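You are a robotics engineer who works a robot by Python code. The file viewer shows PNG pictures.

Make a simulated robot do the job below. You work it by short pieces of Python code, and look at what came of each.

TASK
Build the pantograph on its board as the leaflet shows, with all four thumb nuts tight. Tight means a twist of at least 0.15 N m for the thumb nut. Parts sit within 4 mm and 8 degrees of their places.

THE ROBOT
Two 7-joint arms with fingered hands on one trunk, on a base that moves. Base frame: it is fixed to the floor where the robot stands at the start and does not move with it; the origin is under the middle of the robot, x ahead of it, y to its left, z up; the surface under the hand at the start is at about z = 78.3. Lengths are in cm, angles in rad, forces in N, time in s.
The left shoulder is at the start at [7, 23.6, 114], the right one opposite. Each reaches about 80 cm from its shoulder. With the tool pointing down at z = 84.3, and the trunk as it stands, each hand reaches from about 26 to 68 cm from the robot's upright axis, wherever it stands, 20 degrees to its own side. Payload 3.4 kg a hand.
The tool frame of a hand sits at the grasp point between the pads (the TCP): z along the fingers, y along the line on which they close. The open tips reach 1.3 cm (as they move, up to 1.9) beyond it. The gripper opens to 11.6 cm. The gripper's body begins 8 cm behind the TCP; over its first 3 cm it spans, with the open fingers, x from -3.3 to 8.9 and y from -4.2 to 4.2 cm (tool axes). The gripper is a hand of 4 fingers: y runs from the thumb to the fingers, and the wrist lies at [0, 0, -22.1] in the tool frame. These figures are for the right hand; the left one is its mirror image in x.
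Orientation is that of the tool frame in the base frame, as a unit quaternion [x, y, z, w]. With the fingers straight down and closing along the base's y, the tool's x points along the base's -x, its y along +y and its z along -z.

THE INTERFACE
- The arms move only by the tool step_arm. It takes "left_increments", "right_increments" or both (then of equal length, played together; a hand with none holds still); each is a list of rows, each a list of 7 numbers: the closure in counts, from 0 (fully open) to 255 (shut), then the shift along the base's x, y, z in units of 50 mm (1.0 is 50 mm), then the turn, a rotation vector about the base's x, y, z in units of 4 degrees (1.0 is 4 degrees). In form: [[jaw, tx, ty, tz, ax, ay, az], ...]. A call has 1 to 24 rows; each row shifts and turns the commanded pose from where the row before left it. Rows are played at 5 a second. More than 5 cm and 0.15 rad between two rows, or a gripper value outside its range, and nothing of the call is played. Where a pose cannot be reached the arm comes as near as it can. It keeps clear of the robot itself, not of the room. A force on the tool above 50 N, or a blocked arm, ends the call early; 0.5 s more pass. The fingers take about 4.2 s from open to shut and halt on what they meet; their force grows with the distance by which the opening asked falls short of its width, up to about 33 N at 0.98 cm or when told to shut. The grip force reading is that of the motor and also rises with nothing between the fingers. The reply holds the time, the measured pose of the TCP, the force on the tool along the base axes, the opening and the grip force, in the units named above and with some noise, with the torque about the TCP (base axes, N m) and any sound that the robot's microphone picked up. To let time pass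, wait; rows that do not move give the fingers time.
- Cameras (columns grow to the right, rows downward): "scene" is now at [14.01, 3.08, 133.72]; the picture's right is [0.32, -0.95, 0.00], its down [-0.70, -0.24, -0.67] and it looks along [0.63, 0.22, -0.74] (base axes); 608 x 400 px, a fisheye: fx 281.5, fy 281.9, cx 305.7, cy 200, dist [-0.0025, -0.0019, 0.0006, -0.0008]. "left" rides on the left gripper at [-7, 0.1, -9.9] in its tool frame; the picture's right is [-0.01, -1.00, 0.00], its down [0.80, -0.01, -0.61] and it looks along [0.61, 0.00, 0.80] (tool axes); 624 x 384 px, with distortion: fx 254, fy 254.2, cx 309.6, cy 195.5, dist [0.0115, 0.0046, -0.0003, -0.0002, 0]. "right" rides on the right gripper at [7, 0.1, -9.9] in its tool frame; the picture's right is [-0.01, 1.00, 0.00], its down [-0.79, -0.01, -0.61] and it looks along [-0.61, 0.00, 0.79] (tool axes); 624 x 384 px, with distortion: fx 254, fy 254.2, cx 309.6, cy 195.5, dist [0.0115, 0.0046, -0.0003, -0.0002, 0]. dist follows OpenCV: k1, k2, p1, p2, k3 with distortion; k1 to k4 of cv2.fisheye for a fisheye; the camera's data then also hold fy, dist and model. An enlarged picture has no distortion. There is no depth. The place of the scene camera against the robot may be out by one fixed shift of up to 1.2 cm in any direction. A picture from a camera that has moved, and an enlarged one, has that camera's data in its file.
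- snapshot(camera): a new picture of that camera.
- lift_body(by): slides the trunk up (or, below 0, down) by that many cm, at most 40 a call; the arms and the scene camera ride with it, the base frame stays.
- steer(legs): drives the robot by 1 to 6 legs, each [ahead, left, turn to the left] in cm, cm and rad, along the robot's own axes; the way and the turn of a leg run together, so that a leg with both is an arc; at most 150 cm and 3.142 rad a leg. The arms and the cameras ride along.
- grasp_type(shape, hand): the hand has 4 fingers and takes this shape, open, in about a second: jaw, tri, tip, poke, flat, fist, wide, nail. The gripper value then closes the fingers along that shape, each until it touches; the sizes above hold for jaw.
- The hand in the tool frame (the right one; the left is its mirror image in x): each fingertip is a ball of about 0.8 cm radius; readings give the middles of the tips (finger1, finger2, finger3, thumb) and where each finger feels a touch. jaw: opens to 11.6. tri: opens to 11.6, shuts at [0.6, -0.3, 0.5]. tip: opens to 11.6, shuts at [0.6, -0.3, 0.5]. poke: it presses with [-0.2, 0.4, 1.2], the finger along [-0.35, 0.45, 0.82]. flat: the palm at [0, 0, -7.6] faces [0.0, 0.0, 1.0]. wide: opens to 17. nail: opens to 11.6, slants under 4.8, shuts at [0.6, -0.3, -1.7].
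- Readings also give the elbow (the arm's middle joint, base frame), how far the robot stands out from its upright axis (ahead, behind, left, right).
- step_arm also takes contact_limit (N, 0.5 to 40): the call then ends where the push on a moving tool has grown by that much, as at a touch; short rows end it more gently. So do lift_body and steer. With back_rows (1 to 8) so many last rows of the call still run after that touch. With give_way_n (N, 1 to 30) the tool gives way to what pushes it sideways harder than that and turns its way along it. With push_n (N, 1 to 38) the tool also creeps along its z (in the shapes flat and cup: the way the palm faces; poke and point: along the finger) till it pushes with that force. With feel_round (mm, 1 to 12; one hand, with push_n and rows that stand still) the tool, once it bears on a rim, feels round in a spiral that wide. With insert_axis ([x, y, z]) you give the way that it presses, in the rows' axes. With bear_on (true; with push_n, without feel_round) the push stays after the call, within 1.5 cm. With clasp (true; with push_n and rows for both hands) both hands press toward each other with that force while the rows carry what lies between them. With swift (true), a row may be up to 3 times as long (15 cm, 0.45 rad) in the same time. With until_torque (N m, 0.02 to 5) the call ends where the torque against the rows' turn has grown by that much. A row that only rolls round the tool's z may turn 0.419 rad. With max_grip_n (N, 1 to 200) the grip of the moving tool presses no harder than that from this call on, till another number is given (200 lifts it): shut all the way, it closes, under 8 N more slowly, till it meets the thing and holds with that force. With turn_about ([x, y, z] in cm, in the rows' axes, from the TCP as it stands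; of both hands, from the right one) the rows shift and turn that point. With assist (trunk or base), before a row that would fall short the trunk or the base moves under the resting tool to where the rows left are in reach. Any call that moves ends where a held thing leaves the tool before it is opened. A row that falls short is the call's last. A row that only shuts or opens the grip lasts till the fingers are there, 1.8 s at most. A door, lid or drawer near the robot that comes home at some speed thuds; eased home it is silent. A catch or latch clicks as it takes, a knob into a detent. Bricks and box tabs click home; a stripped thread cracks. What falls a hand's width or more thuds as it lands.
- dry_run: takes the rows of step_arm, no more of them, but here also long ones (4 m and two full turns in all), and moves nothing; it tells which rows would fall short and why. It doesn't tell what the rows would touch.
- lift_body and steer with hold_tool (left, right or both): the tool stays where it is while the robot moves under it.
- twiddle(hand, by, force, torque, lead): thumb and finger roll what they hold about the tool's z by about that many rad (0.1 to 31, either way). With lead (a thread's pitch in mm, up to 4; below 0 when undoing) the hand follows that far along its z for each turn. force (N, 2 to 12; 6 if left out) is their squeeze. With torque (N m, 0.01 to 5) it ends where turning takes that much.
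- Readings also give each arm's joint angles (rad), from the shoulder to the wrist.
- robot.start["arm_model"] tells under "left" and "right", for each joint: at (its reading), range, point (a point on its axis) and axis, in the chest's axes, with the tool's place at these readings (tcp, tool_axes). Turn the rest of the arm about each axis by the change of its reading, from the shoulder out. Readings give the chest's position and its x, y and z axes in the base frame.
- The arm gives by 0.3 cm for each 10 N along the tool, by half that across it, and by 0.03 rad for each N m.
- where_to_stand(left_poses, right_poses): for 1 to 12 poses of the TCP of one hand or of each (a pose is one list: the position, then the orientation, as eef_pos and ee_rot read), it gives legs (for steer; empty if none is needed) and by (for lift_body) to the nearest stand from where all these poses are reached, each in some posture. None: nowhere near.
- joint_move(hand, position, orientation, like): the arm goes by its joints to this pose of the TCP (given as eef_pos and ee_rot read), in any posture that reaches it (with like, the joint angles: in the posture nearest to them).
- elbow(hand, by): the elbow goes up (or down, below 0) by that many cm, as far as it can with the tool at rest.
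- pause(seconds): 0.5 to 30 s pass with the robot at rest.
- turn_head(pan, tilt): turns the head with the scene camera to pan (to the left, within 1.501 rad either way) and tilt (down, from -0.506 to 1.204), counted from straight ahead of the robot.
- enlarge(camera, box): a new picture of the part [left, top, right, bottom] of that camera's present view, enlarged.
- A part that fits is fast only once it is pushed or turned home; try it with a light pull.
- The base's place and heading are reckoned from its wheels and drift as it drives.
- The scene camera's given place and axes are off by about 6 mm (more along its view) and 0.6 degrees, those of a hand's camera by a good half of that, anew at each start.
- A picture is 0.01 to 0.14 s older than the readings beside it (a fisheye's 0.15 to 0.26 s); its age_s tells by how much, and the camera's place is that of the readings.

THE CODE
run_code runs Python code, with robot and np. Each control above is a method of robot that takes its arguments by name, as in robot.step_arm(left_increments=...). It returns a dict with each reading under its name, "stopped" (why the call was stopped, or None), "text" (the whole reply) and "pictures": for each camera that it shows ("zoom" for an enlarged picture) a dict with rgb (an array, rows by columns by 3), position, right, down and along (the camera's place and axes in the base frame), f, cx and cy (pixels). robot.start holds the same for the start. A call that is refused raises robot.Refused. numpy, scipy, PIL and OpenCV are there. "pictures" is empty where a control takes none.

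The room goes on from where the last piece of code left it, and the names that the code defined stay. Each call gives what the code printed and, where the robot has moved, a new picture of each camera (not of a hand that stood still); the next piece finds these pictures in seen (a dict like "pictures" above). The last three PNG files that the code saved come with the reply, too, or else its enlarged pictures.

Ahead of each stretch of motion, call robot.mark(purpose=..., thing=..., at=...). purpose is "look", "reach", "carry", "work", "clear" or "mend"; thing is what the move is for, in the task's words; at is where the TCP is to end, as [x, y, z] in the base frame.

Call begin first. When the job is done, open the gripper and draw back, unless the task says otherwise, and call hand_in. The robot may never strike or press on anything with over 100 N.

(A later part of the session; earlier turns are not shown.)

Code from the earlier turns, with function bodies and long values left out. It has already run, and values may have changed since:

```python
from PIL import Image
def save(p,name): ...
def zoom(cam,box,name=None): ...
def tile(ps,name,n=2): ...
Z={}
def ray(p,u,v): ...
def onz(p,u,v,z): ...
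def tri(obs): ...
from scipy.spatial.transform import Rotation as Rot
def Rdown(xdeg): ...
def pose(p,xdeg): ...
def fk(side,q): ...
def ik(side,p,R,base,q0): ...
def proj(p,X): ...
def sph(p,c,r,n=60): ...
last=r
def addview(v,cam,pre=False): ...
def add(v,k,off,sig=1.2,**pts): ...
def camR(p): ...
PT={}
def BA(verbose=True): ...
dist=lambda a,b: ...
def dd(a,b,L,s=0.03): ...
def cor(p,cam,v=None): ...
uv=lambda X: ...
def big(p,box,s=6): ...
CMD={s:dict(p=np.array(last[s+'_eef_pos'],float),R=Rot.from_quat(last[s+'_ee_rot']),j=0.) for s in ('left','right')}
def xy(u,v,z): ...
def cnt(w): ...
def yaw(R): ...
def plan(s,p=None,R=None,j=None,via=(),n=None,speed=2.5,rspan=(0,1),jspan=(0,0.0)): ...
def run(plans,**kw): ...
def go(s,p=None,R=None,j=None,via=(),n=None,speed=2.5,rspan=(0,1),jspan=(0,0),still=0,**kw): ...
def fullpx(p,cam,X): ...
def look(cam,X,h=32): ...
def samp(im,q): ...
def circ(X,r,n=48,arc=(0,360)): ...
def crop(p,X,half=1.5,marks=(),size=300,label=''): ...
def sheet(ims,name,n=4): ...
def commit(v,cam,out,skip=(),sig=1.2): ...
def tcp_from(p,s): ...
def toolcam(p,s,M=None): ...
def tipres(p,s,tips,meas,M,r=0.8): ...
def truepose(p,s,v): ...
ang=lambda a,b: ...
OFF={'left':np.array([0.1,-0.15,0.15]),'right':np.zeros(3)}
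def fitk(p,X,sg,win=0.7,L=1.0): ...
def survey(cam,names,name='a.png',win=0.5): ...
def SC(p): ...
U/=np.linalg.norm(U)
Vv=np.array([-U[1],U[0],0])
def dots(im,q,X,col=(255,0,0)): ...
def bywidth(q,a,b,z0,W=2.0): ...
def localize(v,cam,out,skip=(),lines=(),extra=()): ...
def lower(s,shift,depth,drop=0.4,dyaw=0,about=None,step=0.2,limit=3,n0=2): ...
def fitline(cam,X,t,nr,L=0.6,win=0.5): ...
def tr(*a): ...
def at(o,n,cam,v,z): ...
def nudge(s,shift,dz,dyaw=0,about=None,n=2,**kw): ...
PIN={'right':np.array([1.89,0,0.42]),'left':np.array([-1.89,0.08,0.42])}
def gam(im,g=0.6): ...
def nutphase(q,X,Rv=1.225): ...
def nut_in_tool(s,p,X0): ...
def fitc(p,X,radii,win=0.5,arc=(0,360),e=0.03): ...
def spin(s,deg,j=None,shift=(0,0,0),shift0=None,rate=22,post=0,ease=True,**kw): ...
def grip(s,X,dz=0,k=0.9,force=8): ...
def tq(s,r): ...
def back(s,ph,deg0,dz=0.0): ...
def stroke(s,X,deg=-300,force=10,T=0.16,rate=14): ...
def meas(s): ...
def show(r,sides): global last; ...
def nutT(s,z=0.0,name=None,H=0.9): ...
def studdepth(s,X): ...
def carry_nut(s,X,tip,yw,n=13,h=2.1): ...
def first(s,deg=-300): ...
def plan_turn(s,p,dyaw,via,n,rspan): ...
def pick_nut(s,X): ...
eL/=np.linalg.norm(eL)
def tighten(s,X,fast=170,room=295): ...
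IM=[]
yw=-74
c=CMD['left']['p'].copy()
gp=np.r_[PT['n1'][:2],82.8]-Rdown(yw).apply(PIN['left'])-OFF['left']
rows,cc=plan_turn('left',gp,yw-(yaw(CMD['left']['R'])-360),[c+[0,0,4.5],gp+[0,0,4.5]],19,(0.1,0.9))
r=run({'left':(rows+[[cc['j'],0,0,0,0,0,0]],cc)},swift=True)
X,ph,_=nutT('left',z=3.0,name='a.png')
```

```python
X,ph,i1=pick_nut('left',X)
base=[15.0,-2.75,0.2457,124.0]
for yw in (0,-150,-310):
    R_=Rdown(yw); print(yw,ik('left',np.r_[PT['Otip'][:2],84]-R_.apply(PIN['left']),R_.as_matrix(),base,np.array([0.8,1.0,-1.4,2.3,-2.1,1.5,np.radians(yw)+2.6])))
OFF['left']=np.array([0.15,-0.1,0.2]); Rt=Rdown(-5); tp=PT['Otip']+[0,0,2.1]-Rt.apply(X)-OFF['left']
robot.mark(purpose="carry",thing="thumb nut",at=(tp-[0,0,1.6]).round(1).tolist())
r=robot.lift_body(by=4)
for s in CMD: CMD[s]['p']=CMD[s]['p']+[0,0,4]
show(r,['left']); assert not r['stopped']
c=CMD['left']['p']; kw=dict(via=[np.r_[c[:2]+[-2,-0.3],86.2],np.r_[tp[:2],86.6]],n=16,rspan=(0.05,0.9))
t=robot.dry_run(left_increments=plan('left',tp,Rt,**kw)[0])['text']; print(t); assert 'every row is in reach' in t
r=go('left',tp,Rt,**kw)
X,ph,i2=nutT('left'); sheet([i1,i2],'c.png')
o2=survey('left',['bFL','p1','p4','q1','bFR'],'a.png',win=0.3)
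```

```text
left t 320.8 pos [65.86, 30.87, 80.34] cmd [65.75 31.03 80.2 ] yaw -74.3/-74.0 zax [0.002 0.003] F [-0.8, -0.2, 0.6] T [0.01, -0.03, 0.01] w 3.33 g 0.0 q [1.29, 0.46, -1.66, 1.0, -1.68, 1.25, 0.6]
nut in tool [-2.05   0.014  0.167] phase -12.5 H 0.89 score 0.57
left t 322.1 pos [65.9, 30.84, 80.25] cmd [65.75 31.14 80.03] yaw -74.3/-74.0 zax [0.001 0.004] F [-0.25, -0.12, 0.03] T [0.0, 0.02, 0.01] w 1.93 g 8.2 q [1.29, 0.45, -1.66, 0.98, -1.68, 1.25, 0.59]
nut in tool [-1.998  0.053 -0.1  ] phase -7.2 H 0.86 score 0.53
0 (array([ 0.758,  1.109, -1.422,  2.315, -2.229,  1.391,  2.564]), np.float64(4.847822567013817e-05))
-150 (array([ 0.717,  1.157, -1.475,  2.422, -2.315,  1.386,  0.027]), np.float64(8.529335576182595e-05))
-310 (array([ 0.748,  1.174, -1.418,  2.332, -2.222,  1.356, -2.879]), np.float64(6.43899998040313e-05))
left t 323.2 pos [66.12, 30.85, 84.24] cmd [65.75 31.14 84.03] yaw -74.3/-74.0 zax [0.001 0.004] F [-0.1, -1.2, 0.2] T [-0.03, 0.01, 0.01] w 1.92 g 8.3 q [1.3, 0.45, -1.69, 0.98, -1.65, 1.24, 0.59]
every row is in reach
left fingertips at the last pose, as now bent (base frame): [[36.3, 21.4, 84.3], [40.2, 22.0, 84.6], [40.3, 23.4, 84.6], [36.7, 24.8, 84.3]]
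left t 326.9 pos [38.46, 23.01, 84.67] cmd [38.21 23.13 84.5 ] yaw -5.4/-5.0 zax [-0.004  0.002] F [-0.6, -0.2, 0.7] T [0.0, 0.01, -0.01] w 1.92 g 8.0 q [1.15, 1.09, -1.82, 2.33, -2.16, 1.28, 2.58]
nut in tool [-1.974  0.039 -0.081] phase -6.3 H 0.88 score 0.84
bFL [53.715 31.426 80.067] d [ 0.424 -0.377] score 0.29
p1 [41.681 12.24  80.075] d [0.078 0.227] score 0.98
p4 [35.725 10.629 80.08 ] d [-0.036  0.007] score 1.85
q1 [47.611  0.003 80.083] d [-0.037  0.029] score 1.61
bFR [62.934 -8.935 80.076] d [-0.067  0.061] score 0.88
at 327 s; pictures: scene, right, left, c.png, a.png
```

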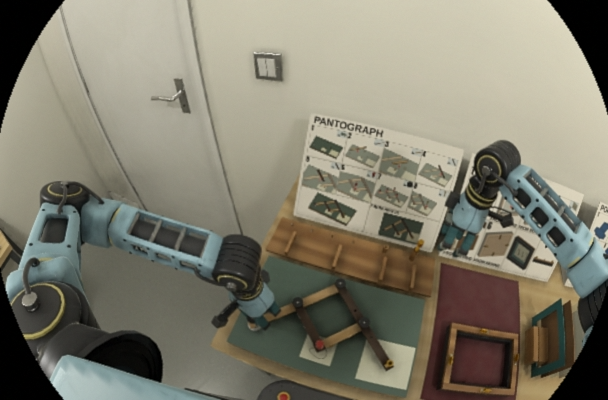

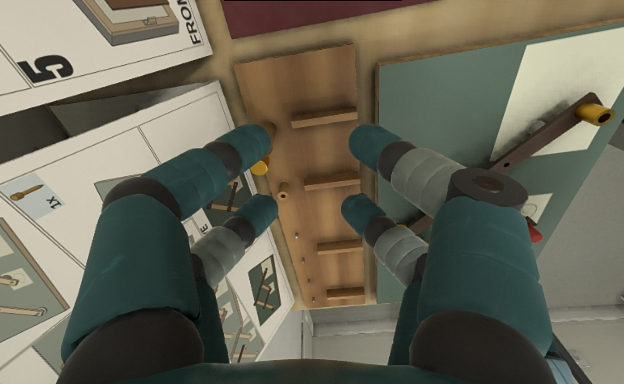

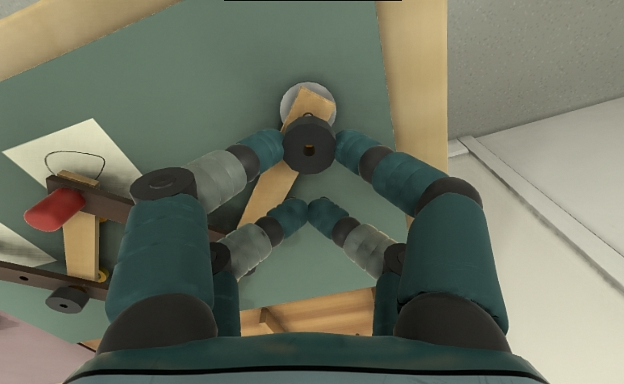

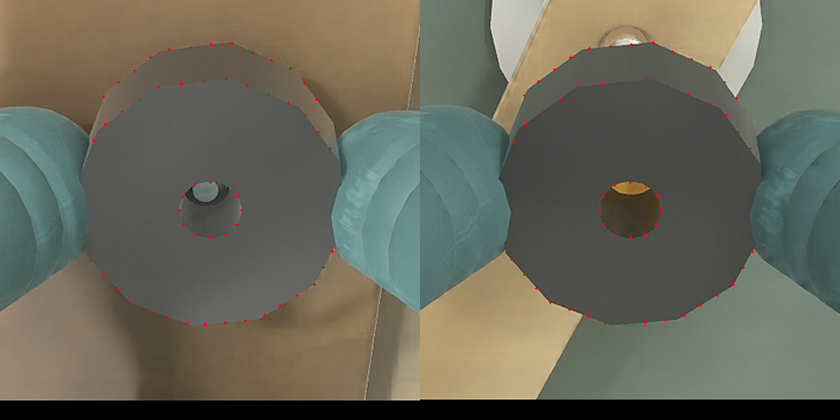

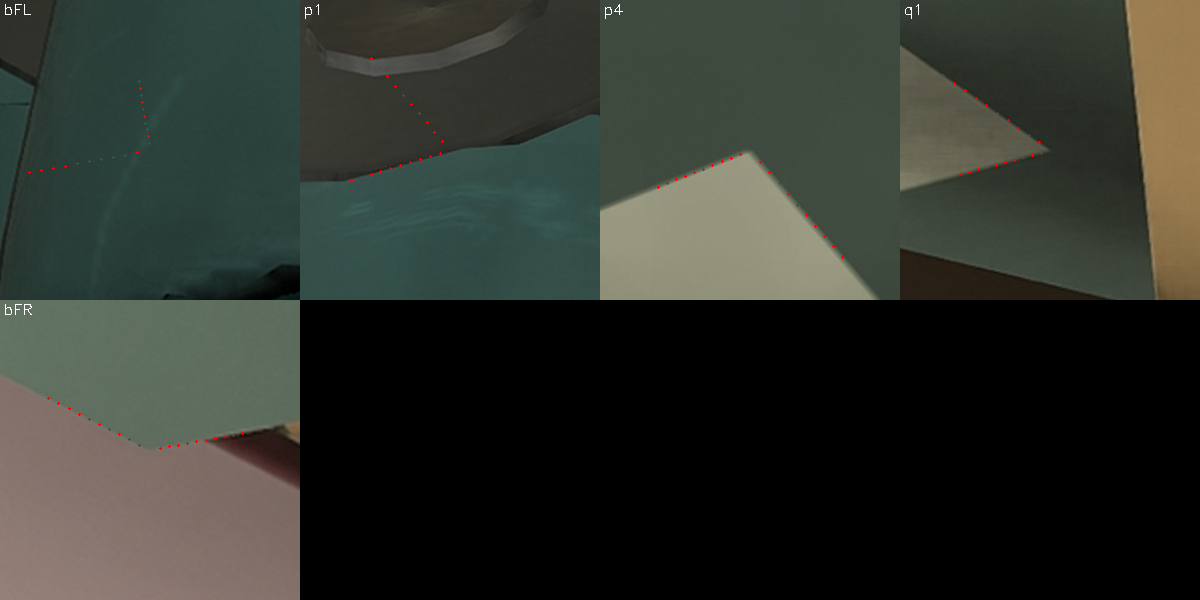

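```python
o2=survey('left',['Obase','p4','q1','bFR'],'a.png',win=0.3)
ln=[fitline('left',PT['bFL']+20*eL,Vv,U,win=0.25),fitline('left',PT['bFL']+8*U,U,Vv,win=0.3)]
localize('lq','left',o2,lines=ln); P,R=truepose(o2['p4'][0],'left','lq'); print(P,R.as_matrix()[:,2],P-CMD['left']['p'])
N=P+R.apply(X); Nb=P+R.apply(X+[0,0,1.3]); print('nut',N-PT['Otip'],Nb-PT['Otip'])
p=zoom('left',[258,85,362,149]); q=cor(p,'left','lq'); B=np.r_[PT['Otip'][:2],81.55]
Image.fromarray(crop(q,B,0.8,[circ(B,0.25,30),circ(B-[0,0,0.1],0.25,30)],size=600)).save('b.png')
```

```text
Obase [36.344 23.137 80.34 ] d [-0.021 -0.013] score 1.95
p4 [35.725 10.63  80.08 ] d [-0.036  0.009] score 1.87
q1 [47.611  0.002 80.083] d [-0.037  0.028] score 1.60
bFR [62.935 -8.935 80.076] d [-0.066  0.061] score 0.86
line -0.035 2.03
line -0.025 1.12
lq res [ 1.4 -0.6  0.   0.3 -0.2 -0.  -0.1 -0.1 -0.5 -0.1] corr [ 0.026 -0.008 -0.021] [-0.033 -0.041 -0.008]
[38.537 23.023 84.627] [-0.003  0.004 -1.   ] [ 0.323 -0.109  0.131]
nut [0.199 0.015 2.018] [0.196 0.02  0.718]
at 327 s; pictures: a.png, b.png
```

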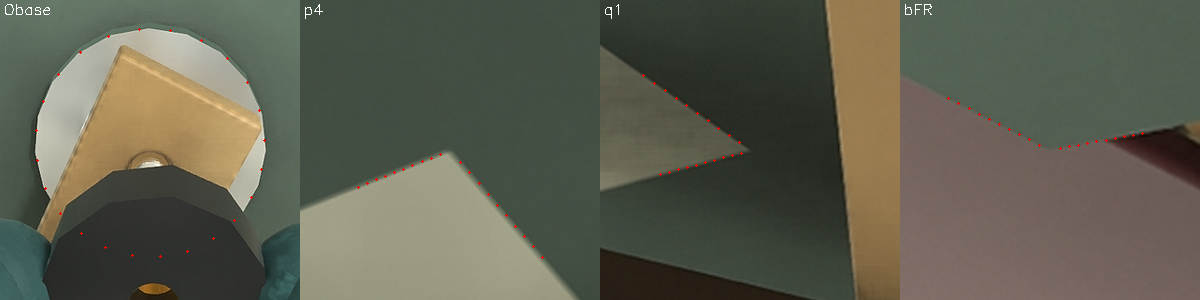

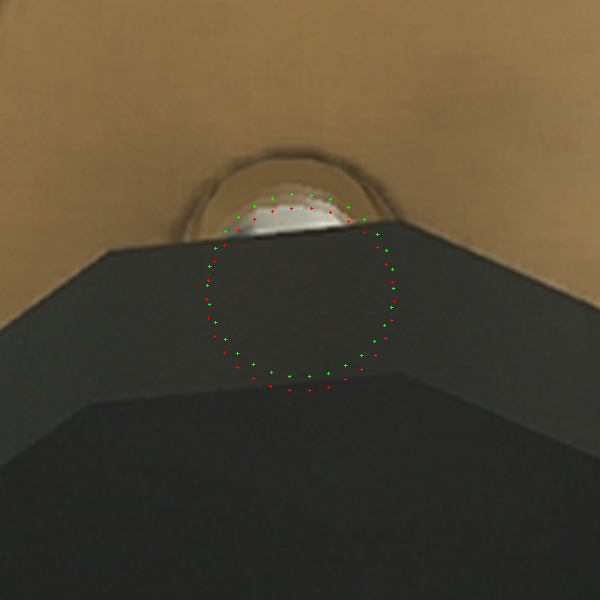

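```python
OFF['left']=P-CMD['left']['p']
r=lower('left',[-0.195,-0.02],1.72,drop=0.3,n0=2,limit=2,step=0.15)
IM=[]; X,ph,d=meas('left'); sheet(IM,'a.png')
off=CMD['left']['R'].apply(PIN['left']); print(robot.dry_run(left_increments=[[CMD['left']['j'],0,0,0,0,0,-305/4/20]]*20,turn_about=off.tolist())['text'])
```

```text
STOPPED stopped in row 12 (left hand): the force on the tool changed by as much as was asked; the commanded pose now lies on the row's line, as far along as the tool got
left t 329.9 pos [38.08, 22.97, 83.28] cmd [38.08 22.97 83.28] yaw -5.4/-5.0 zax [-0.004  0.002] F [0.2, -0.1, -0.1] T [0.0, -0.02, -0.01] w 1.91 g 8.1 q [1.12, 1.08, -1.83, 2.3, -2.2, 1.26, 2.58]
nut in tool [-1.966 -0.016 -0.058] phase -6.5 H 0.89 score 0.67
stud tip below the top by 0.525
every row is in reach
left fingertips at the last pose, as now bent (base frame): [[37.5, 21.9, 82.8], [39.2, 25.5, 83.1], [38.2, 26.4, 83.1], [34.8, 24.3, 82.8]]
at 330 s; pictures: scene, left, a.png
```

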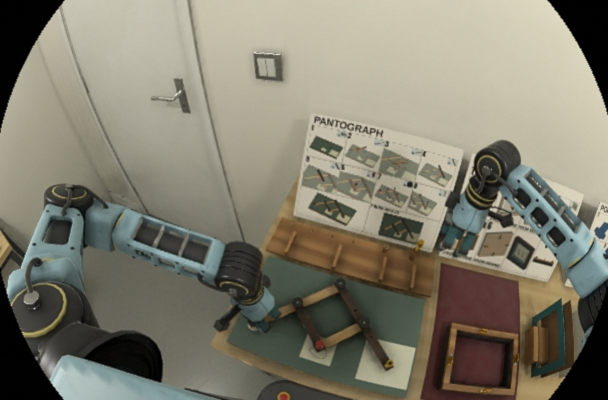

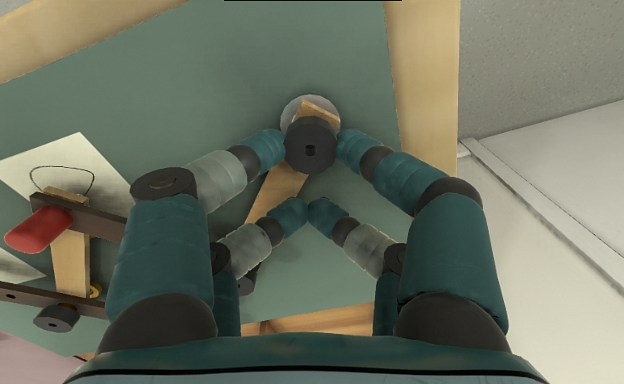

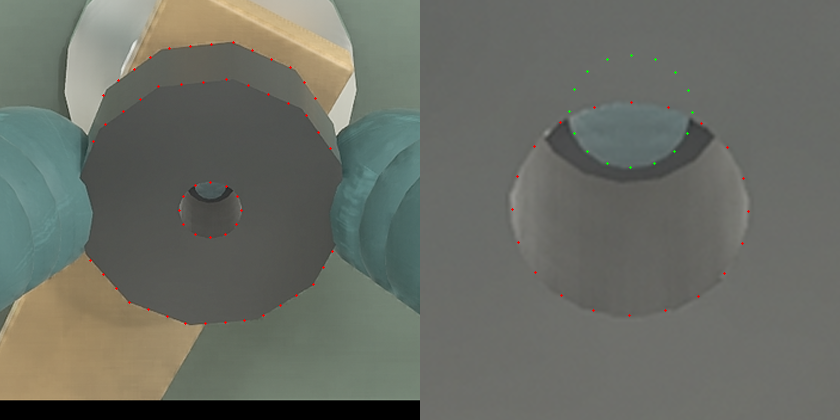

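```python
robot.mark(purpose="work",thing="thumb nut",at=(PT['Otip']+[0,0,0.3]).round(1).tolist())
PIN['left']=np.array([-1.94,0.02,0.42])
IM=[]
r=first('left',-305); X,ph,d=meas('left')
assert not r['stopped'] and d<0.51
PIN['left']=np.array([-1.92,0.05,0.42])
r=back('left',0,315,0.14); X,ph,d=meas('left')
assert not r['stopped'] and np.linalg.norm((X-PIN['left'])[:2])<0.35 and -0.2<X[2]<0.25
r=stroke('left',X,-315,rate=15); X,ph,d=meas('left')
sheet(IM,'a.png',4)
```

```text
left t 334.2 pos [34.49, 22.54, 83.1] cmd [34.3  22.5  83.15] yaw -158.2/-157.5 zax [ 0.008 -0.   ] F [-0.2, 3.9, 2.4] T [0.04, -0.02, 0.1] w 1.94 g 7.9 q [1.34, 1.09, -2.15, 2.41, -2.29, 1.16, 0.08]
left t 338.6 pos [37.64, 24.61, 83.1] cmd [37.32 24.76 83.15] yaw 49.3/50.0 zax [-0.008 -0.006] F [1.5, 1.4, 1.6] T [0.01, 0.03, 0.04] w 1.94 g 8.3 q [1.68, 0.97, -2.44, 2.31, -2.1, 0.97, -2.62]
nut in tool [-1.945  0.036 -0.16 ] phase -6.7 H 0.87 score 0.66
stud tip below the top by 0.460
left t 340.0 pos [37.41, 24.49, 83.14] cmd [37.32 24.76 83.15] yaw 49.4/50.0 zax [-0.008 -0.006] F [0.61, 0.4, 0.49] T [0.01, 0.01, 0.05] w 3.16 g 0.0 q [1.68, 0.97, -2.44, 2.31, -2.11, 0.97, -2.62]
left t 344.6 pos [38.12, 23.1, 83.02] cmd [38.03 23.47 83.29] yaw 4.5/5.0 zax [-0.004  0.002] F [0.3, -0.1, -0.2] T [0.0, 0.02, -0.02] w 3.22 g 0.1 q [0.76, 1.1, -1.45, 2.29, -2.26, 1.37, 2.65]
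nut in tool [-1.982 -0.06  -0.055] phase 8.5 H 0.88 score 0.70
stud tip below the top by 0.460
left t 346.0 pos [38.2, 23.19, 83.17] cmd [37.96 23.57 83.29] yaw 4.5/5.0 zax [-0.004  0.002] F [0.2, -0.49, 0.06] T [0.0, -0.02, 0.05] w 2.0 g 9.7 q [0.76, 1.1, -1.45, 2.3, -2.26, 1.37, 2.65]
left t 350.9 pos [37.59, 24.51, 83.13] cmd [37.25 24.85 83.22] yaw 49.2/50.0 zax [0.001 0.003] F [3.4, -0.1, -0.7] T [0.04, -0.06, 0.11] w 1.97 g 10.1 q [1.43, 1.09, -2.17, 2.32, -2.16, 1.12, -2.71]
torque about nut 0.058
nut in tool [-1.908  0.029 -0.031] phase 10.5 H 0.90 score 0.68
stud tip below the top by 0.395
at 351 s; pictures: scene, left, a.png
```

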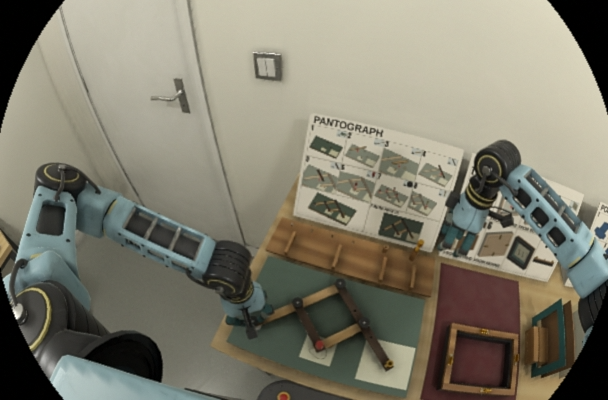

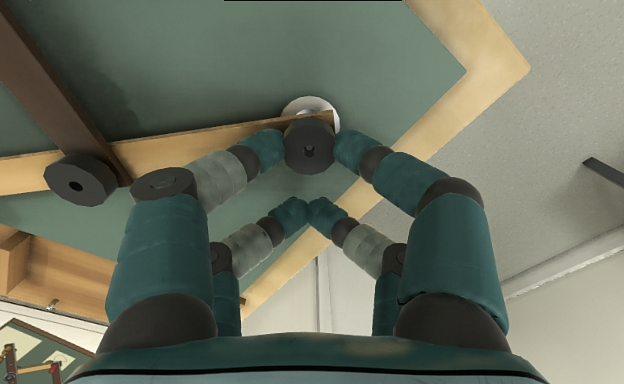

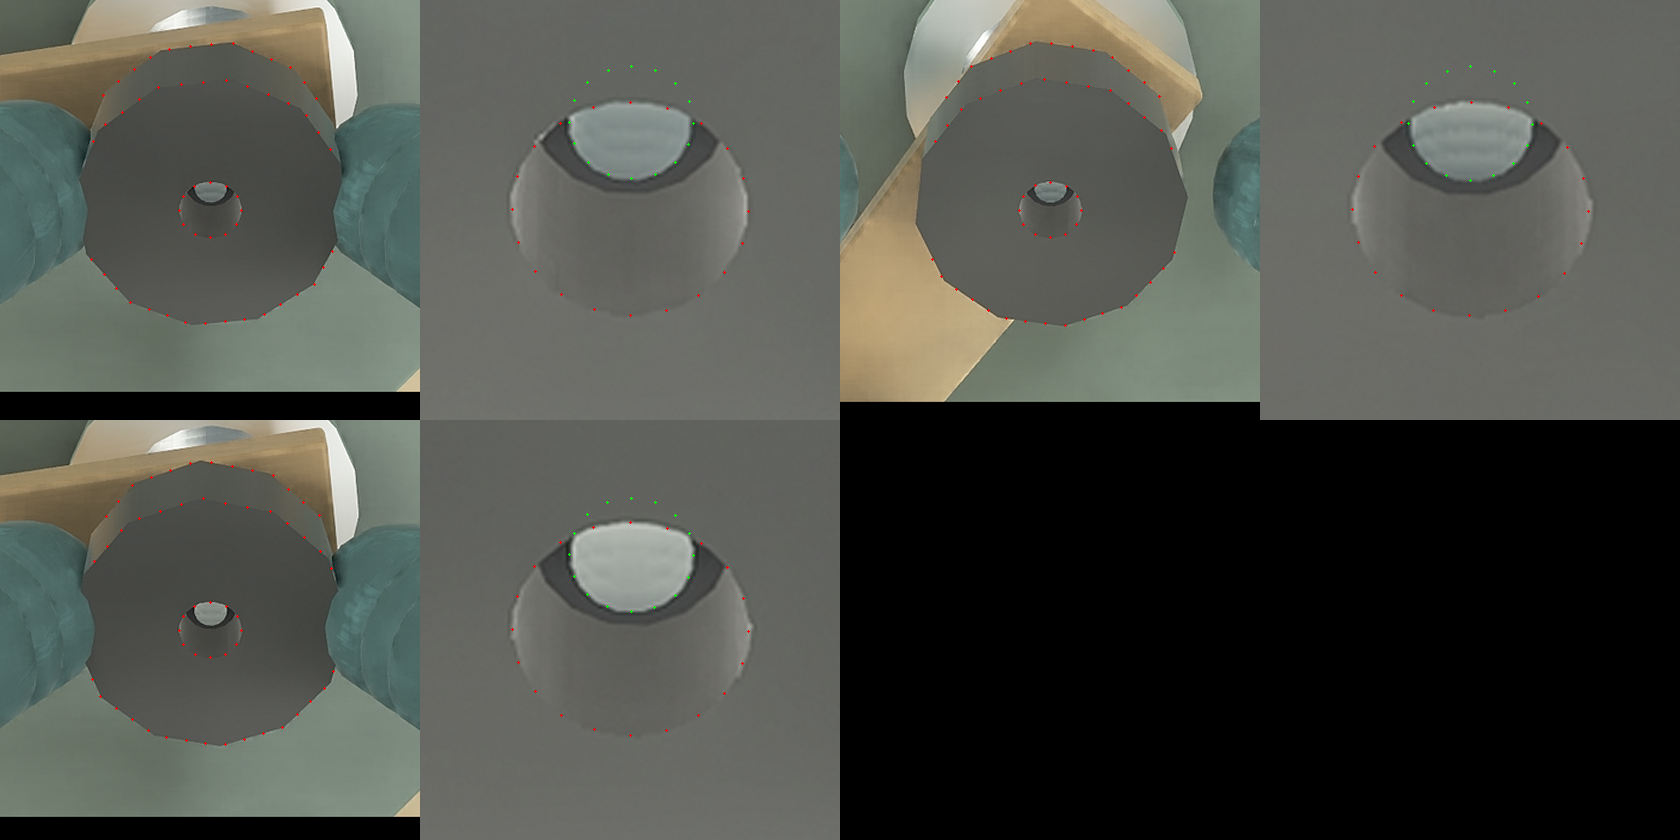

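```python
IM=[]
r=back('left',ph,330,0.06); X,ph,d=meas('left')
assert not r['stopped'] and np.linalg.norm((X-PIN['left'])[:2])<0.35 and -0.2<X[2]<0.25
r=stroke('left',X,-318,rate=15); X,ph,d=meas('left')
assert not r['stopped']
r=back('left',ph,300 if ph>0 else 270,0.03); X,ph,d=meas('left')
assert not r['stopped'] and np.linalg.norm((X-PIN['left'])[:2])<0.35 and -0.2<X[2]<0.25
r=tighten('left',X,room=280); X,ph,d=meas('left')
sheet(IM,'a.png',4)
print([l for l in last['text'].split('\n') if l.startswith(('left_touch','left_fingertips'))])
```

```text
left t 352.3 pos [37.4, 24.55, 83.24] cmd [37.25 24.85 83.22] yaw 49.4/50.0 zax [-0.004  0.   ] F [1.09, -0.33, -0.87] T [-0.02, -0.01, -0.01] w 3.12 g 0.0 q [1.43, 1.09, -2.17, 2.32, -2.16, 1.12, -2.71]
left t 356.2 pos [38.1, 23.44, 83.18] cmd [37.94 23.72 83.28] yaw 9.2/9.5 zax [-0.008  0.001] F [-0.1, -0.1, 0.1] T [-0.02, 0.0, 0.01] w 3.16 g 0.1 q [0.75, 1.1, -1.44, 2.29, -2.25, 1.37, 2.72]
nut in tool [-1.92  -0.001  0.044] phase 0.3 H 0.88 score 0.71
stud tip below the top by 0.390
left t 358.0 pos [38.06, 23.49, 83.14] cmd [37.93 23.76 83.28] yaw 8.9/9.5 zax [-0.004  0.004] F [0.18, -0.54, 0.36] T [-0.02, 0.01, 0.01] w 1.68 g 10.0 q [0.75, 1.11, -1.44, 2.3, -2.25, 1.37, 2.72]
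left t 363.4 pos [37.33, 24.56, 83.14] cmd [37.2  24.93 83.21] yaw 51.2/51.5 zax [-0.003 -0.004] F [-0.6, 0.6, -0.3] T [0.03, -0.02, 0.03] w 1.61 g 10.3 q [1.42, 1.1, -2.16, 2.31, -2.15, 1.12, -2.69]
torque about nut 0.046
nut in tool [-1.897  0.093  0.027] phase 0.5 H 0.88 score 0.69
stud tip below the top by 0.330
left t 364.8 pos [37.33, 24.55, 83.19] cmd [37.2  24.93 83.21] yaw 51.1/51.5 zax [-0.005 -0.004] F [0.25, -0.01, -0.17] T [0.03, 0.01, -0.01] w 3.21 g 0.1 q [1.42, 1.1, -2.15, 2.32, -2.15, 1.12, -2.69]
left t 368.6 pos [38.11, 22.85, 83.28] cmd [37.95 23.14 83.24] yaw -9.3/-9.0 zax [-0.002  0.   ] F [0.4, -0.7, 0.5] T [0.0, -0.01, 0.03] w 3.2 g 0.0 q [0.77, 1.09, -1.47, 2.3, -2.26, 1.37, 2.42]
nut in tool [-1.912  0.053  0.125] phase -0.1 H 0.88 score 0.69
stud tip below the top by 0.330
left t 370.4 pos [38.13, 22.87, 83.23] cmd [37.96 23.14 83.24] yaw -9.5/-9.0 zax [-0.004  0.   ] F [-0.17, 0.71, -0.11] T [-0.03, -0.01, 0.03] w 1.77 g 20.2 q [0.77, 1.09, -1.47, 2.3, -2.26, 1.37, 2.42]
left t 375.1 pos [34.39, 23.1, 83.12] cmd [34.14 23.31 83.2 ] yaw -179.7/-179.0 zax [ 0.002 -0.002] F [1.3, 3.6, -0.3] T [0.08, 0.05, 0.14] w 1.76 g 20.1 q [1.12, 1.17, -1.92, 2.41, -2.3, 1.23, -0.4]
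torque about nut 0.072
turned -91.47847835017416
STOPPED stopped in row 20 (left hand): the torque grew by the amount asked; the commanded pose is now the measured one
left t 381.0 pos [36.25, 25.07, 83.16] cmd [36.02 25.31 83.19] yaw 88.9/89.5 zax [-0.001  0.001] F [1.5, 0.1, 0.1] T [0.05, -0.04, 0.25] w 1.69 g 20.2 q [1.34, 1.15, -2.1, 2.34, -2.2, 1.14, -2.05]
torque about nut 0.221
nut in tool [-1.919  0.084  0.125] phase 1.0 H 0.90 score 0.73
stud tip below the top by 0.280
['left_fingertips: [[-1.98, 1.74, 0.37], [1.82, 0.5, 0.13], [1.91, -0.5, 0.15], [-1.91, -1.59, 0.43]]', 'left_touch: [[-1.91, 1.24, 0.38], -, -, [-1.91, -1.07, 0.47]]']
at 381 s; pictures: scene, left, a.png
```

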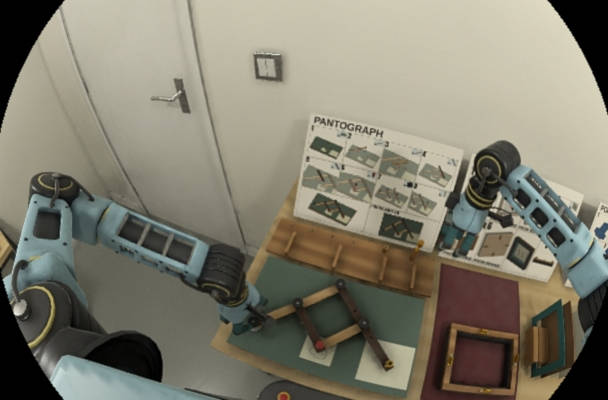

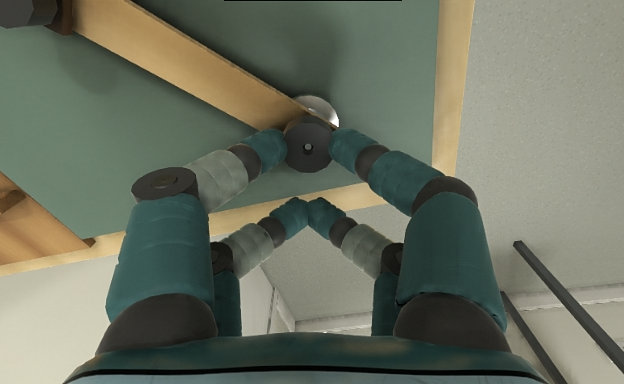

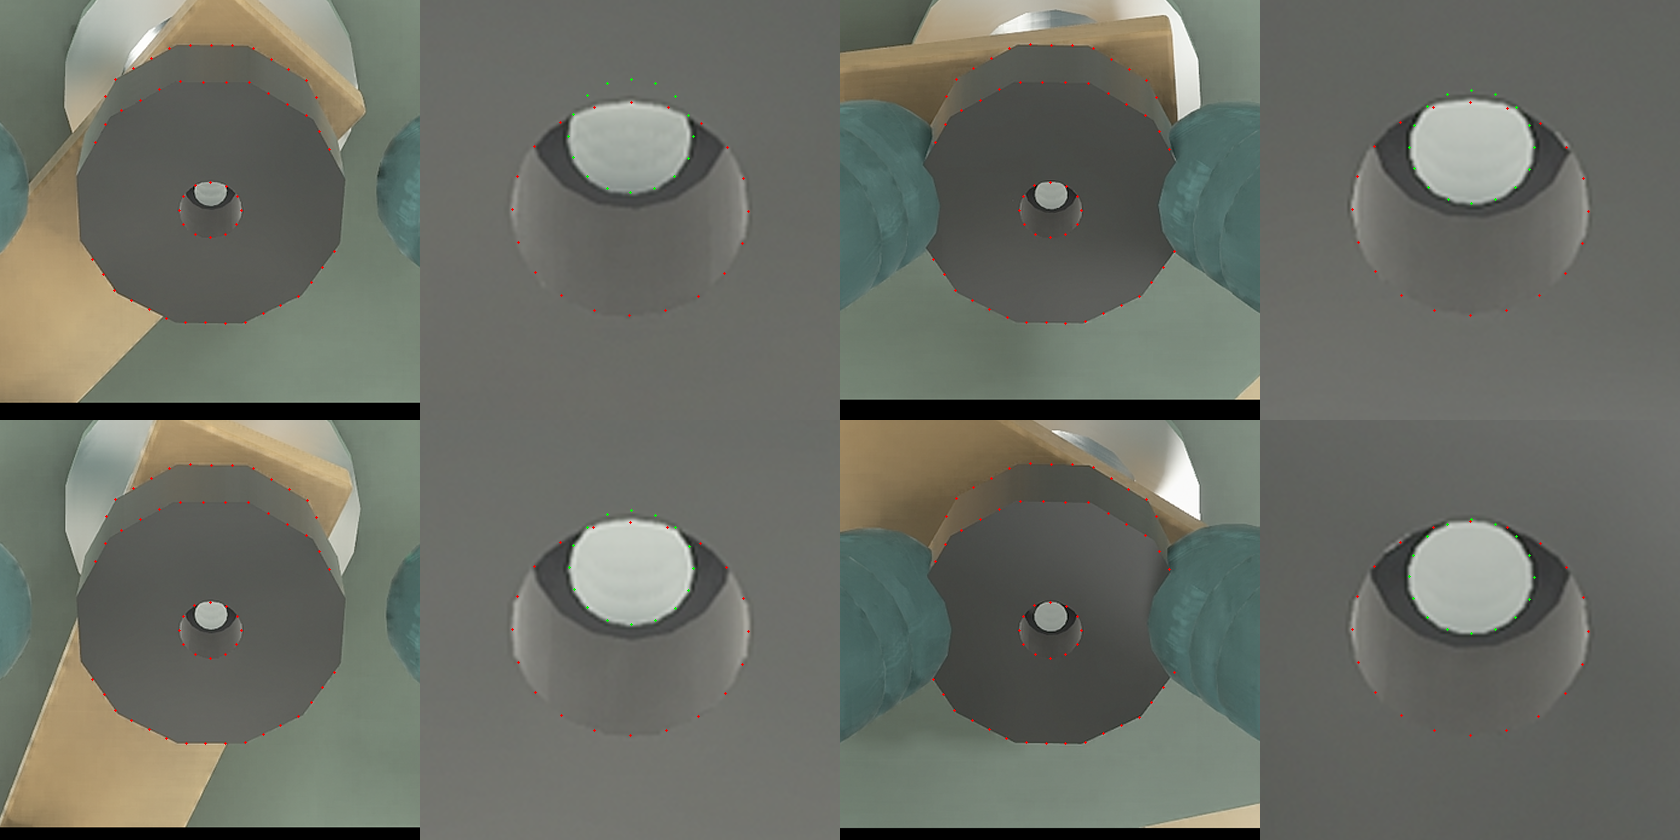

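```python
c=CMD['left']['p'].copy(); gl=np.array([43.,36.,95.])
robot.mark(purpose="clear",thing="thumb nut",at=gl.tolist())
r=go('left',j=cnt(3.4),n=1)
r=go('left',gl,via=[c+[0,0,5]],n=10)
OFF['right']=np.array([-0.12,-0.12,0.05]); Rt=Rdown(-85); PIN['right']=np.array([1.89,0.02,0.42])
gp=PT['pen']+[0,0,-0.65]-Rt.apply(PIN['right'])-OFF['right']
robot.mark(purpose="reach",thing="pencil",at=gp.round(1).tolist())
r=go('right',gp+[0,0,2.6],Rt,via=[gp+[0,0,5]],n=8)
Z['rs1']=zoom('right',[235,65,385,180],'b.png')
Z['t33']=zoom('scene',[400,225,445,275],'c.png')
o3=survey('scene',['p3','p4','q3','q2','bNL','bFL'],'a.png'); localize('s20','scene',o3)
o3b=survey('scene',['P','D1','D3'],'a.png',win=0.3)
for n in o3b:
    Y=at(o3b,n,'scene','s20',PT[n][2]); print(n,Y,Y-PT[n]); PT[n]=Y
```

```text
left t 382.1 pos [36.21, 25.06, 83.17] cmd [36.02 25.31 83.19] yaw 88.5/89.5 zax [-0.    -0.003] F [0.6, 0.43, -0.42] T [0.02, 0.02, -0.01] w 3.38 g 0.1 q [1.34, 1.15, -2.1, 2.34, -2.2, 1.14, -2.06]
left t 384.6 pos [43.28, 35.71, 94.85] cmd [43. 36. 95.] yaw 88.4/89.5 zax [-0.003 -0.006] F [0.3, -0.5, -0.2] T [0.01, -0.01, -0.01] w 3.44 g 0.0 q [1.61, 1.4, -1.86, 2.2, -1.7, 1.37, -2.6]
right t 387.4 pos [73.39, 0.4, 89.55] cmd [73.5   0.64 89.39] yaw -84.9/-85.0 zax [-0.003 -0.003] F [-0.7, 0.2, -0.4] T [-0.01, -0.01, 0.0] w 3.27 g 0.1 q [1.24, 0.28, -1.39, 1.0, -1.88, 1.47, 0.86]
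p3 [37.293  3.795 80.081] d [-0.095 -0.004] score 1.63
p4 [35.663 10.626 80.08 ] d [-0.097  0.005] score 1.66
q3 [ 40.385 -13.971  80.077] d [-0.095 -0.013] score 1.70
q2 [ 50.336 -11.605  80.077] d [-0.075 -0.013] score 1.67
bNL [28.906 25.997 80.074] d [-0.129  0.032] score 1.06
bFL [53.235 31.822 80.067] d [-0.055  0.018] score 0.96
s20 res [-0.1 -0.  -0.  -0.   0.2 -0.1 -0.1  0.2  0.6 -0.4 -0.6  0.4] corr [ 0.066  0.013 -0.071] [-0.009 -0.036 -0.01 ]
P [43.285 -7.    84.1  ] d [-0.062  0.001] score 4.23
D1 [51.096  5.43  82.03 ] d [-0.11   0.044] score 1.30
D3 [47.185 -0.773 82.06 ] d [-0.09   0.034] score 1.30
P [43.371 -6.989 84.1  ] [0.023 0.012 0.   ]
D1 [51.179  5.427 82.03 ] [-0.027  0.042  0.   ]
D3 [47.27  -0.769 82.06 ] [-0.005  0.038  0.   ]
at 387 s; pictures: scene, right, left, b.png, c.png, a.png
```

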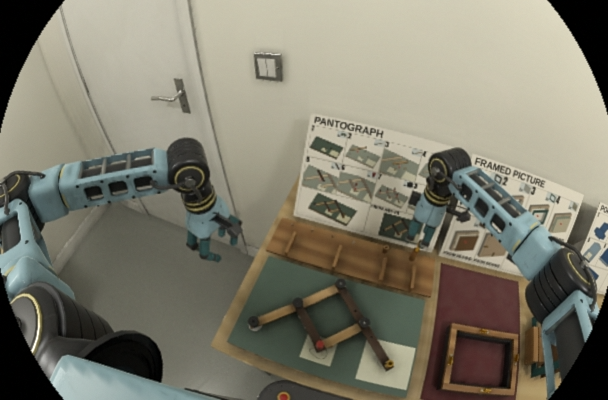

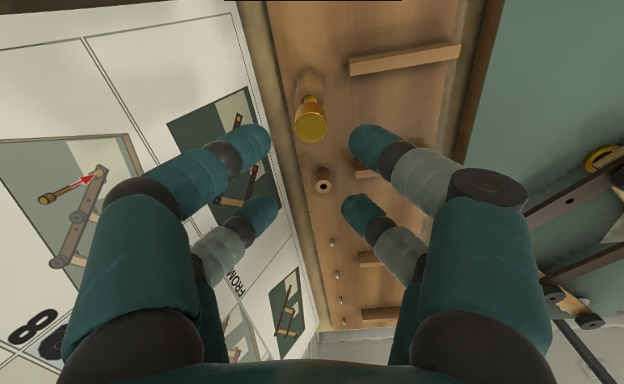

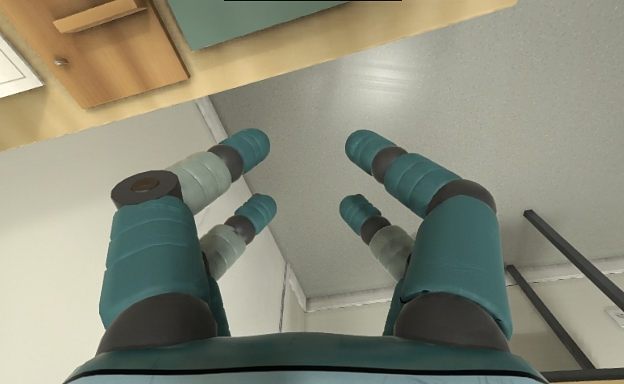

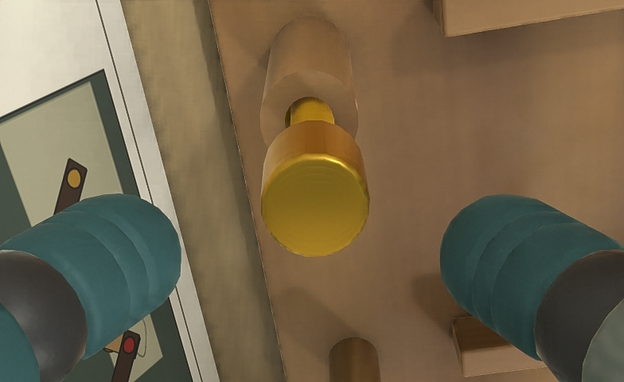

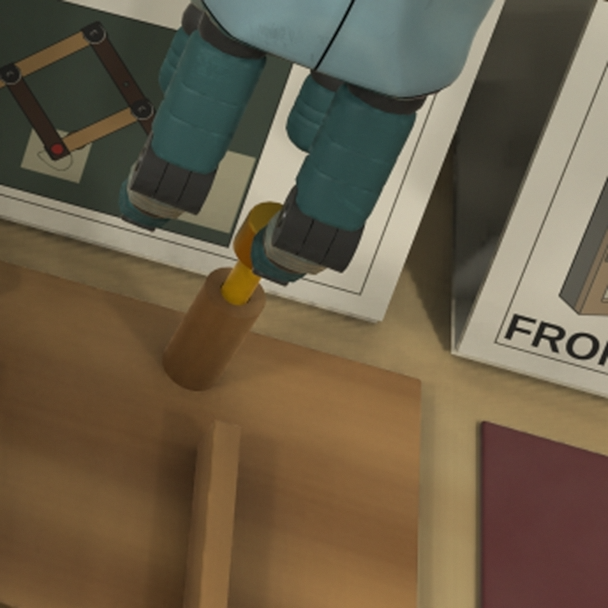

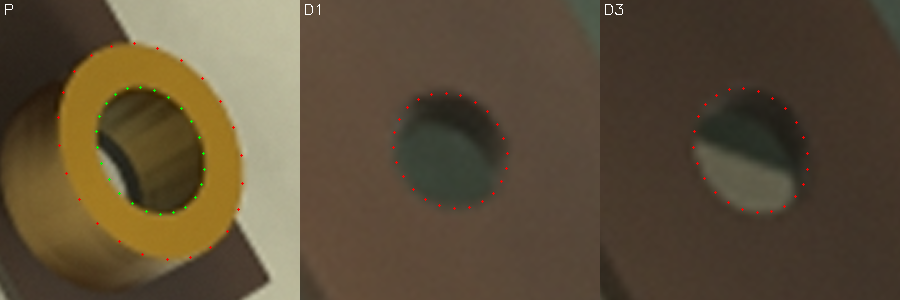

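```python
print(CMD['right'],OFF)
print({k:np.round(v,2).tolist() for k,v in PT.items()})
print(onz(toolcam(Z['rs1'],'right'),315,205,2.4))
p=robot.snapshot(camera='right')
p2=robot.snapshot(camera='scene')
from PIL import Image
Image.fromarray(p['pictures']['right']['rgb']).save('a.png')
Image.fromarray(p2['pictures']['scene']['rgb']).save('b.png')
```

```text
{'p': array([73.496,  0.639, 89.393]), 'R': Rotation.from_matrix(array([[ 0.087, -0.996,  0.   ],
                            [-0.996, -0.087,  0.   ],
                            [ 0.   , -0.   , -1.   ]])), 'j': 182.45689655172413} {'left': array([ 0.323, -0.109,  0.131]), 'right': array([-0.12, -0.12,  0.05])}
{'LD0': [60.81, 33.62, 81.09], 'LD1': [62.53, 26.5, 81.1], 'LD2': [63.37, 22.93, 81.1], 'LD3': [64.22, 19.36, 81.1], 'LLh': [56.92, 32.68, 81.1], 'Obase': [36.36, 23.15, 80.34], 'Otip': [36.37, 23.15, 82.7], 'SD0': [64.06, 4.15, 81.09], 'SD1': [66.64, -6.54, 81.1], 'SLh': [67.53, 5.4, 81.09], 'bFL': [53.29, 31.8, 80.07], 'bFR': [63.0, -9.0, 80.08], 'bNL': [29.03, 25.96, 80.07], 'n1': [65.47, 32.67, 80.21], 'n2': [66.15, 28.27, 80.2], 'n3': [69.41, 16.72, 80.21], 'n4': [65.33, 8.5, 80.2], 'p1': [41.6, 12.01, 80.08], 'p2': [43.22, 5.2, 80.08], 'p3': [37.39, 3.8, 80.08], 'p4': [35.76, 10.62, 80.08], 'pen': [73.52, -1.37, 87.07], 'q1': [47.65, -0.03, 80.08], 'q2': [50.41, -11.59, 80.08], 'q3': [40.48, -13.96, 80.08], 'q4': [37.73, -2.37, 80.07], 'rA': [55.11, 11.62, 80.48], 'rB': [49.34, 2.25, 80.48], 'rC': [42.11, 6.71, 80.48], 'red': [71.72, 6.4, 82.99], 'slv': [65.91, 12.22, 83.09], 'LE0': [58.2, 32.14, 81.1], 'LE1': [59.48, 24.92, 81.1], 'LE2': [60.1, 21.3, 81.1], 'LE3': [60.71, 17.69, 81.1], 'slv2': [61.95, 10.46, 83.1], 'SE0': [63.56, 4.0, 81.1], 'SE1': [66.1, -6.66, 81.1], 'Atip': [55.18, 11.6, 83.2],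 'Btip': [49.26, 2.31, 83.2], 'Mtip': [45.73, 17.37, 83.2], 'T': [39.93, 8.06, 81.45], 'H0': [55.32, 11.62, 84.41], 'H2': [49.49, 2.2, 84.43], 'H3': [47.55, -0.92, 84.43], 'T2': [39.97, 8.17, 81.87], 'D1': [51.18, 5.43, 82.03], 'D3': [47.27, -0.77, 82.06], 'P': [43.37, -6.99, 84.1]}
[1.811 0.076 2.4  ]
at 387 s; pictures: a.png, b.png
```

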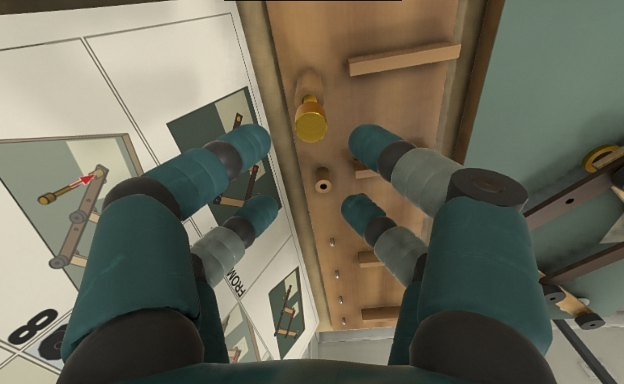

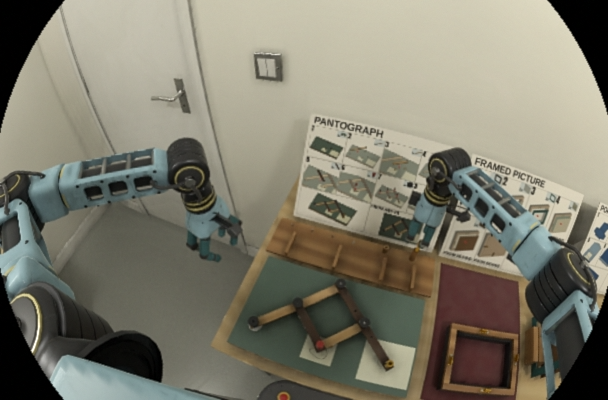

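```python
p=zoom('right',[261,80,361,150]); q=toolcam(p,'right')
ims=[]
for z in [2.0,2.2,2.4,2.6,2.8]:
    X0=onz(q,*proj(q,np.array([1.811,0.076,2.4]))[0],z)
    X,s=fitc(q,X0,[0.8],0.3); print(z,X,s); ims.append(crop(q,X,1.4,[circ(X,0.8,32)],label=str(z)))
sheet(ims,'a.png'); save(p,'b.png')
print(last['text'])
```

```text
2.0 [1.99  0.071 2.   ] 1.185946350646163
2.2 [1.89  0.078 2.2  ] 1.431517312922594
2.4 [1.784 0.072 2.4  ] 1.5427408720435736
2.6 [1.693 0.068 2.6  ] 1.6706601104051562
2.8 [1.617 0.068 2.8  ] 1.6147700715806383
clock: 387.4
left_eef_pos: [43.27, 35.73, 94.82]
left_ee_rot: [0.717, 0.697, -0.002, 0.001]
left_wrist_force: [0.2, 0.2, 0.4]
left_torque: [0.0, 0.02, 0.04]
left_grip_width: 3.44
left_grasp_force: 0.0
left_shape: jaw
left_fingertips: [[-1.95, 2.54, 0.57], [1.92, 2.53, 0.45], [1.89, -2.51, 0.51], [-1.79, -2.53, 0.37]]
left_joint angles: [1.614, 1.398, -1.855, 2.199, -1.709, 1.37, -2.599]
left_elbow: [16.4, 49.01, 123.17]
right_eef_pos: [73.39, 0.4, 89.55]
right_ee_rot: [0.738, -0.675, 0.0, 0.002]
right_wrist_force: [-0.7, 0.2, -0.4]
right_torque: [-0.01, -0.01, 0.0]
right_grip_width: 3.27
right_grasp_force: 0.1
right_shape: tip
right_fingertips: [[1.89, 2.48, 0.37], [-1.85, 2.36, 0.41], [-1.92, -2.37, 0.4], [1.86, -2.37, 0.49]]
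right_joint angles: [1.241, 0.281, -1.391, 0.997, -1.883, 1.47, 0.86]
right_elbow: [53.16, -22.61, 115.6]
right joints allow a turn about the tool's z of: [2.269, -3.84]
trunk travel left (down, up): [-74.7, 19.3]
robot x, y, heading: [14.41, -3.15, 0.251]
stands out: [64.2, 26.3, 56.9, 35.5]
chest position: [14.93, -2.75, 123.94]
chest axes: [[0.9699, 0.2433, -0.0028], [-0.2433, 0.9699, -0.001], [0.0025, 0.0016, 1.0]]
head pan, tilt: [0.328, 0.834]
at 387 s; pictures: a.png, b.png
```

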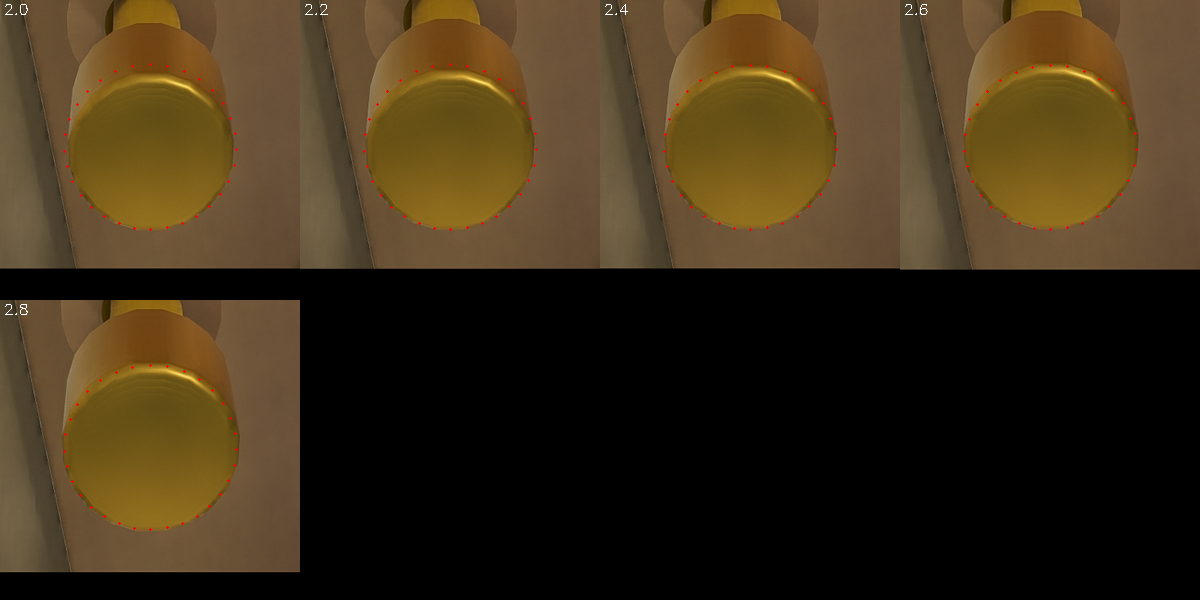

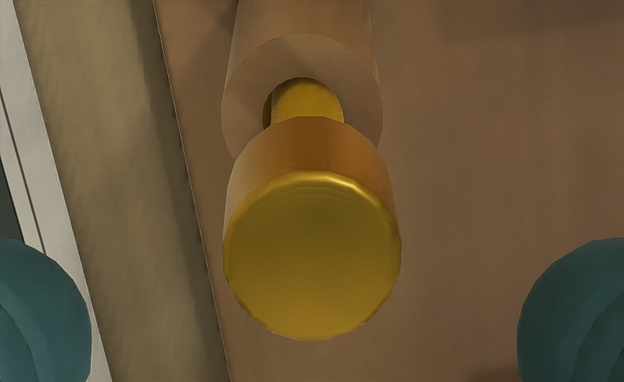

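```python
p=look('scene',PT['pen']+[0,0.5,0],36); save(p,'a.png'); Z['ps']=p
q=cor(p,'scene')
P=np.array(last['right_eef_pos']);R=Rot.from_quat(last['right_ee_rot'])
for t in last['right_fingertips']: print(t,proj(q,P+R.apply(t)))
print(proj(q,PT['pen']), p['f']/((PT['pen']-q['position'])@q['along']), p['rgb'].shape)
```

```text
[1.89, 2.48, 0.37] [[317.099 326.045]]
[-1.85, 2.36, 0.41] [[183.393 271.285]]
[-1.92, -2.37, 0.4] [[218.827 151.974]]
[1.86, -2.37, 0.49] [[348.219 202.258]]
[[305.928 299.715]] 34.08326230038794 (608, 608, 3)
at 387 s; pictures: a.png
```

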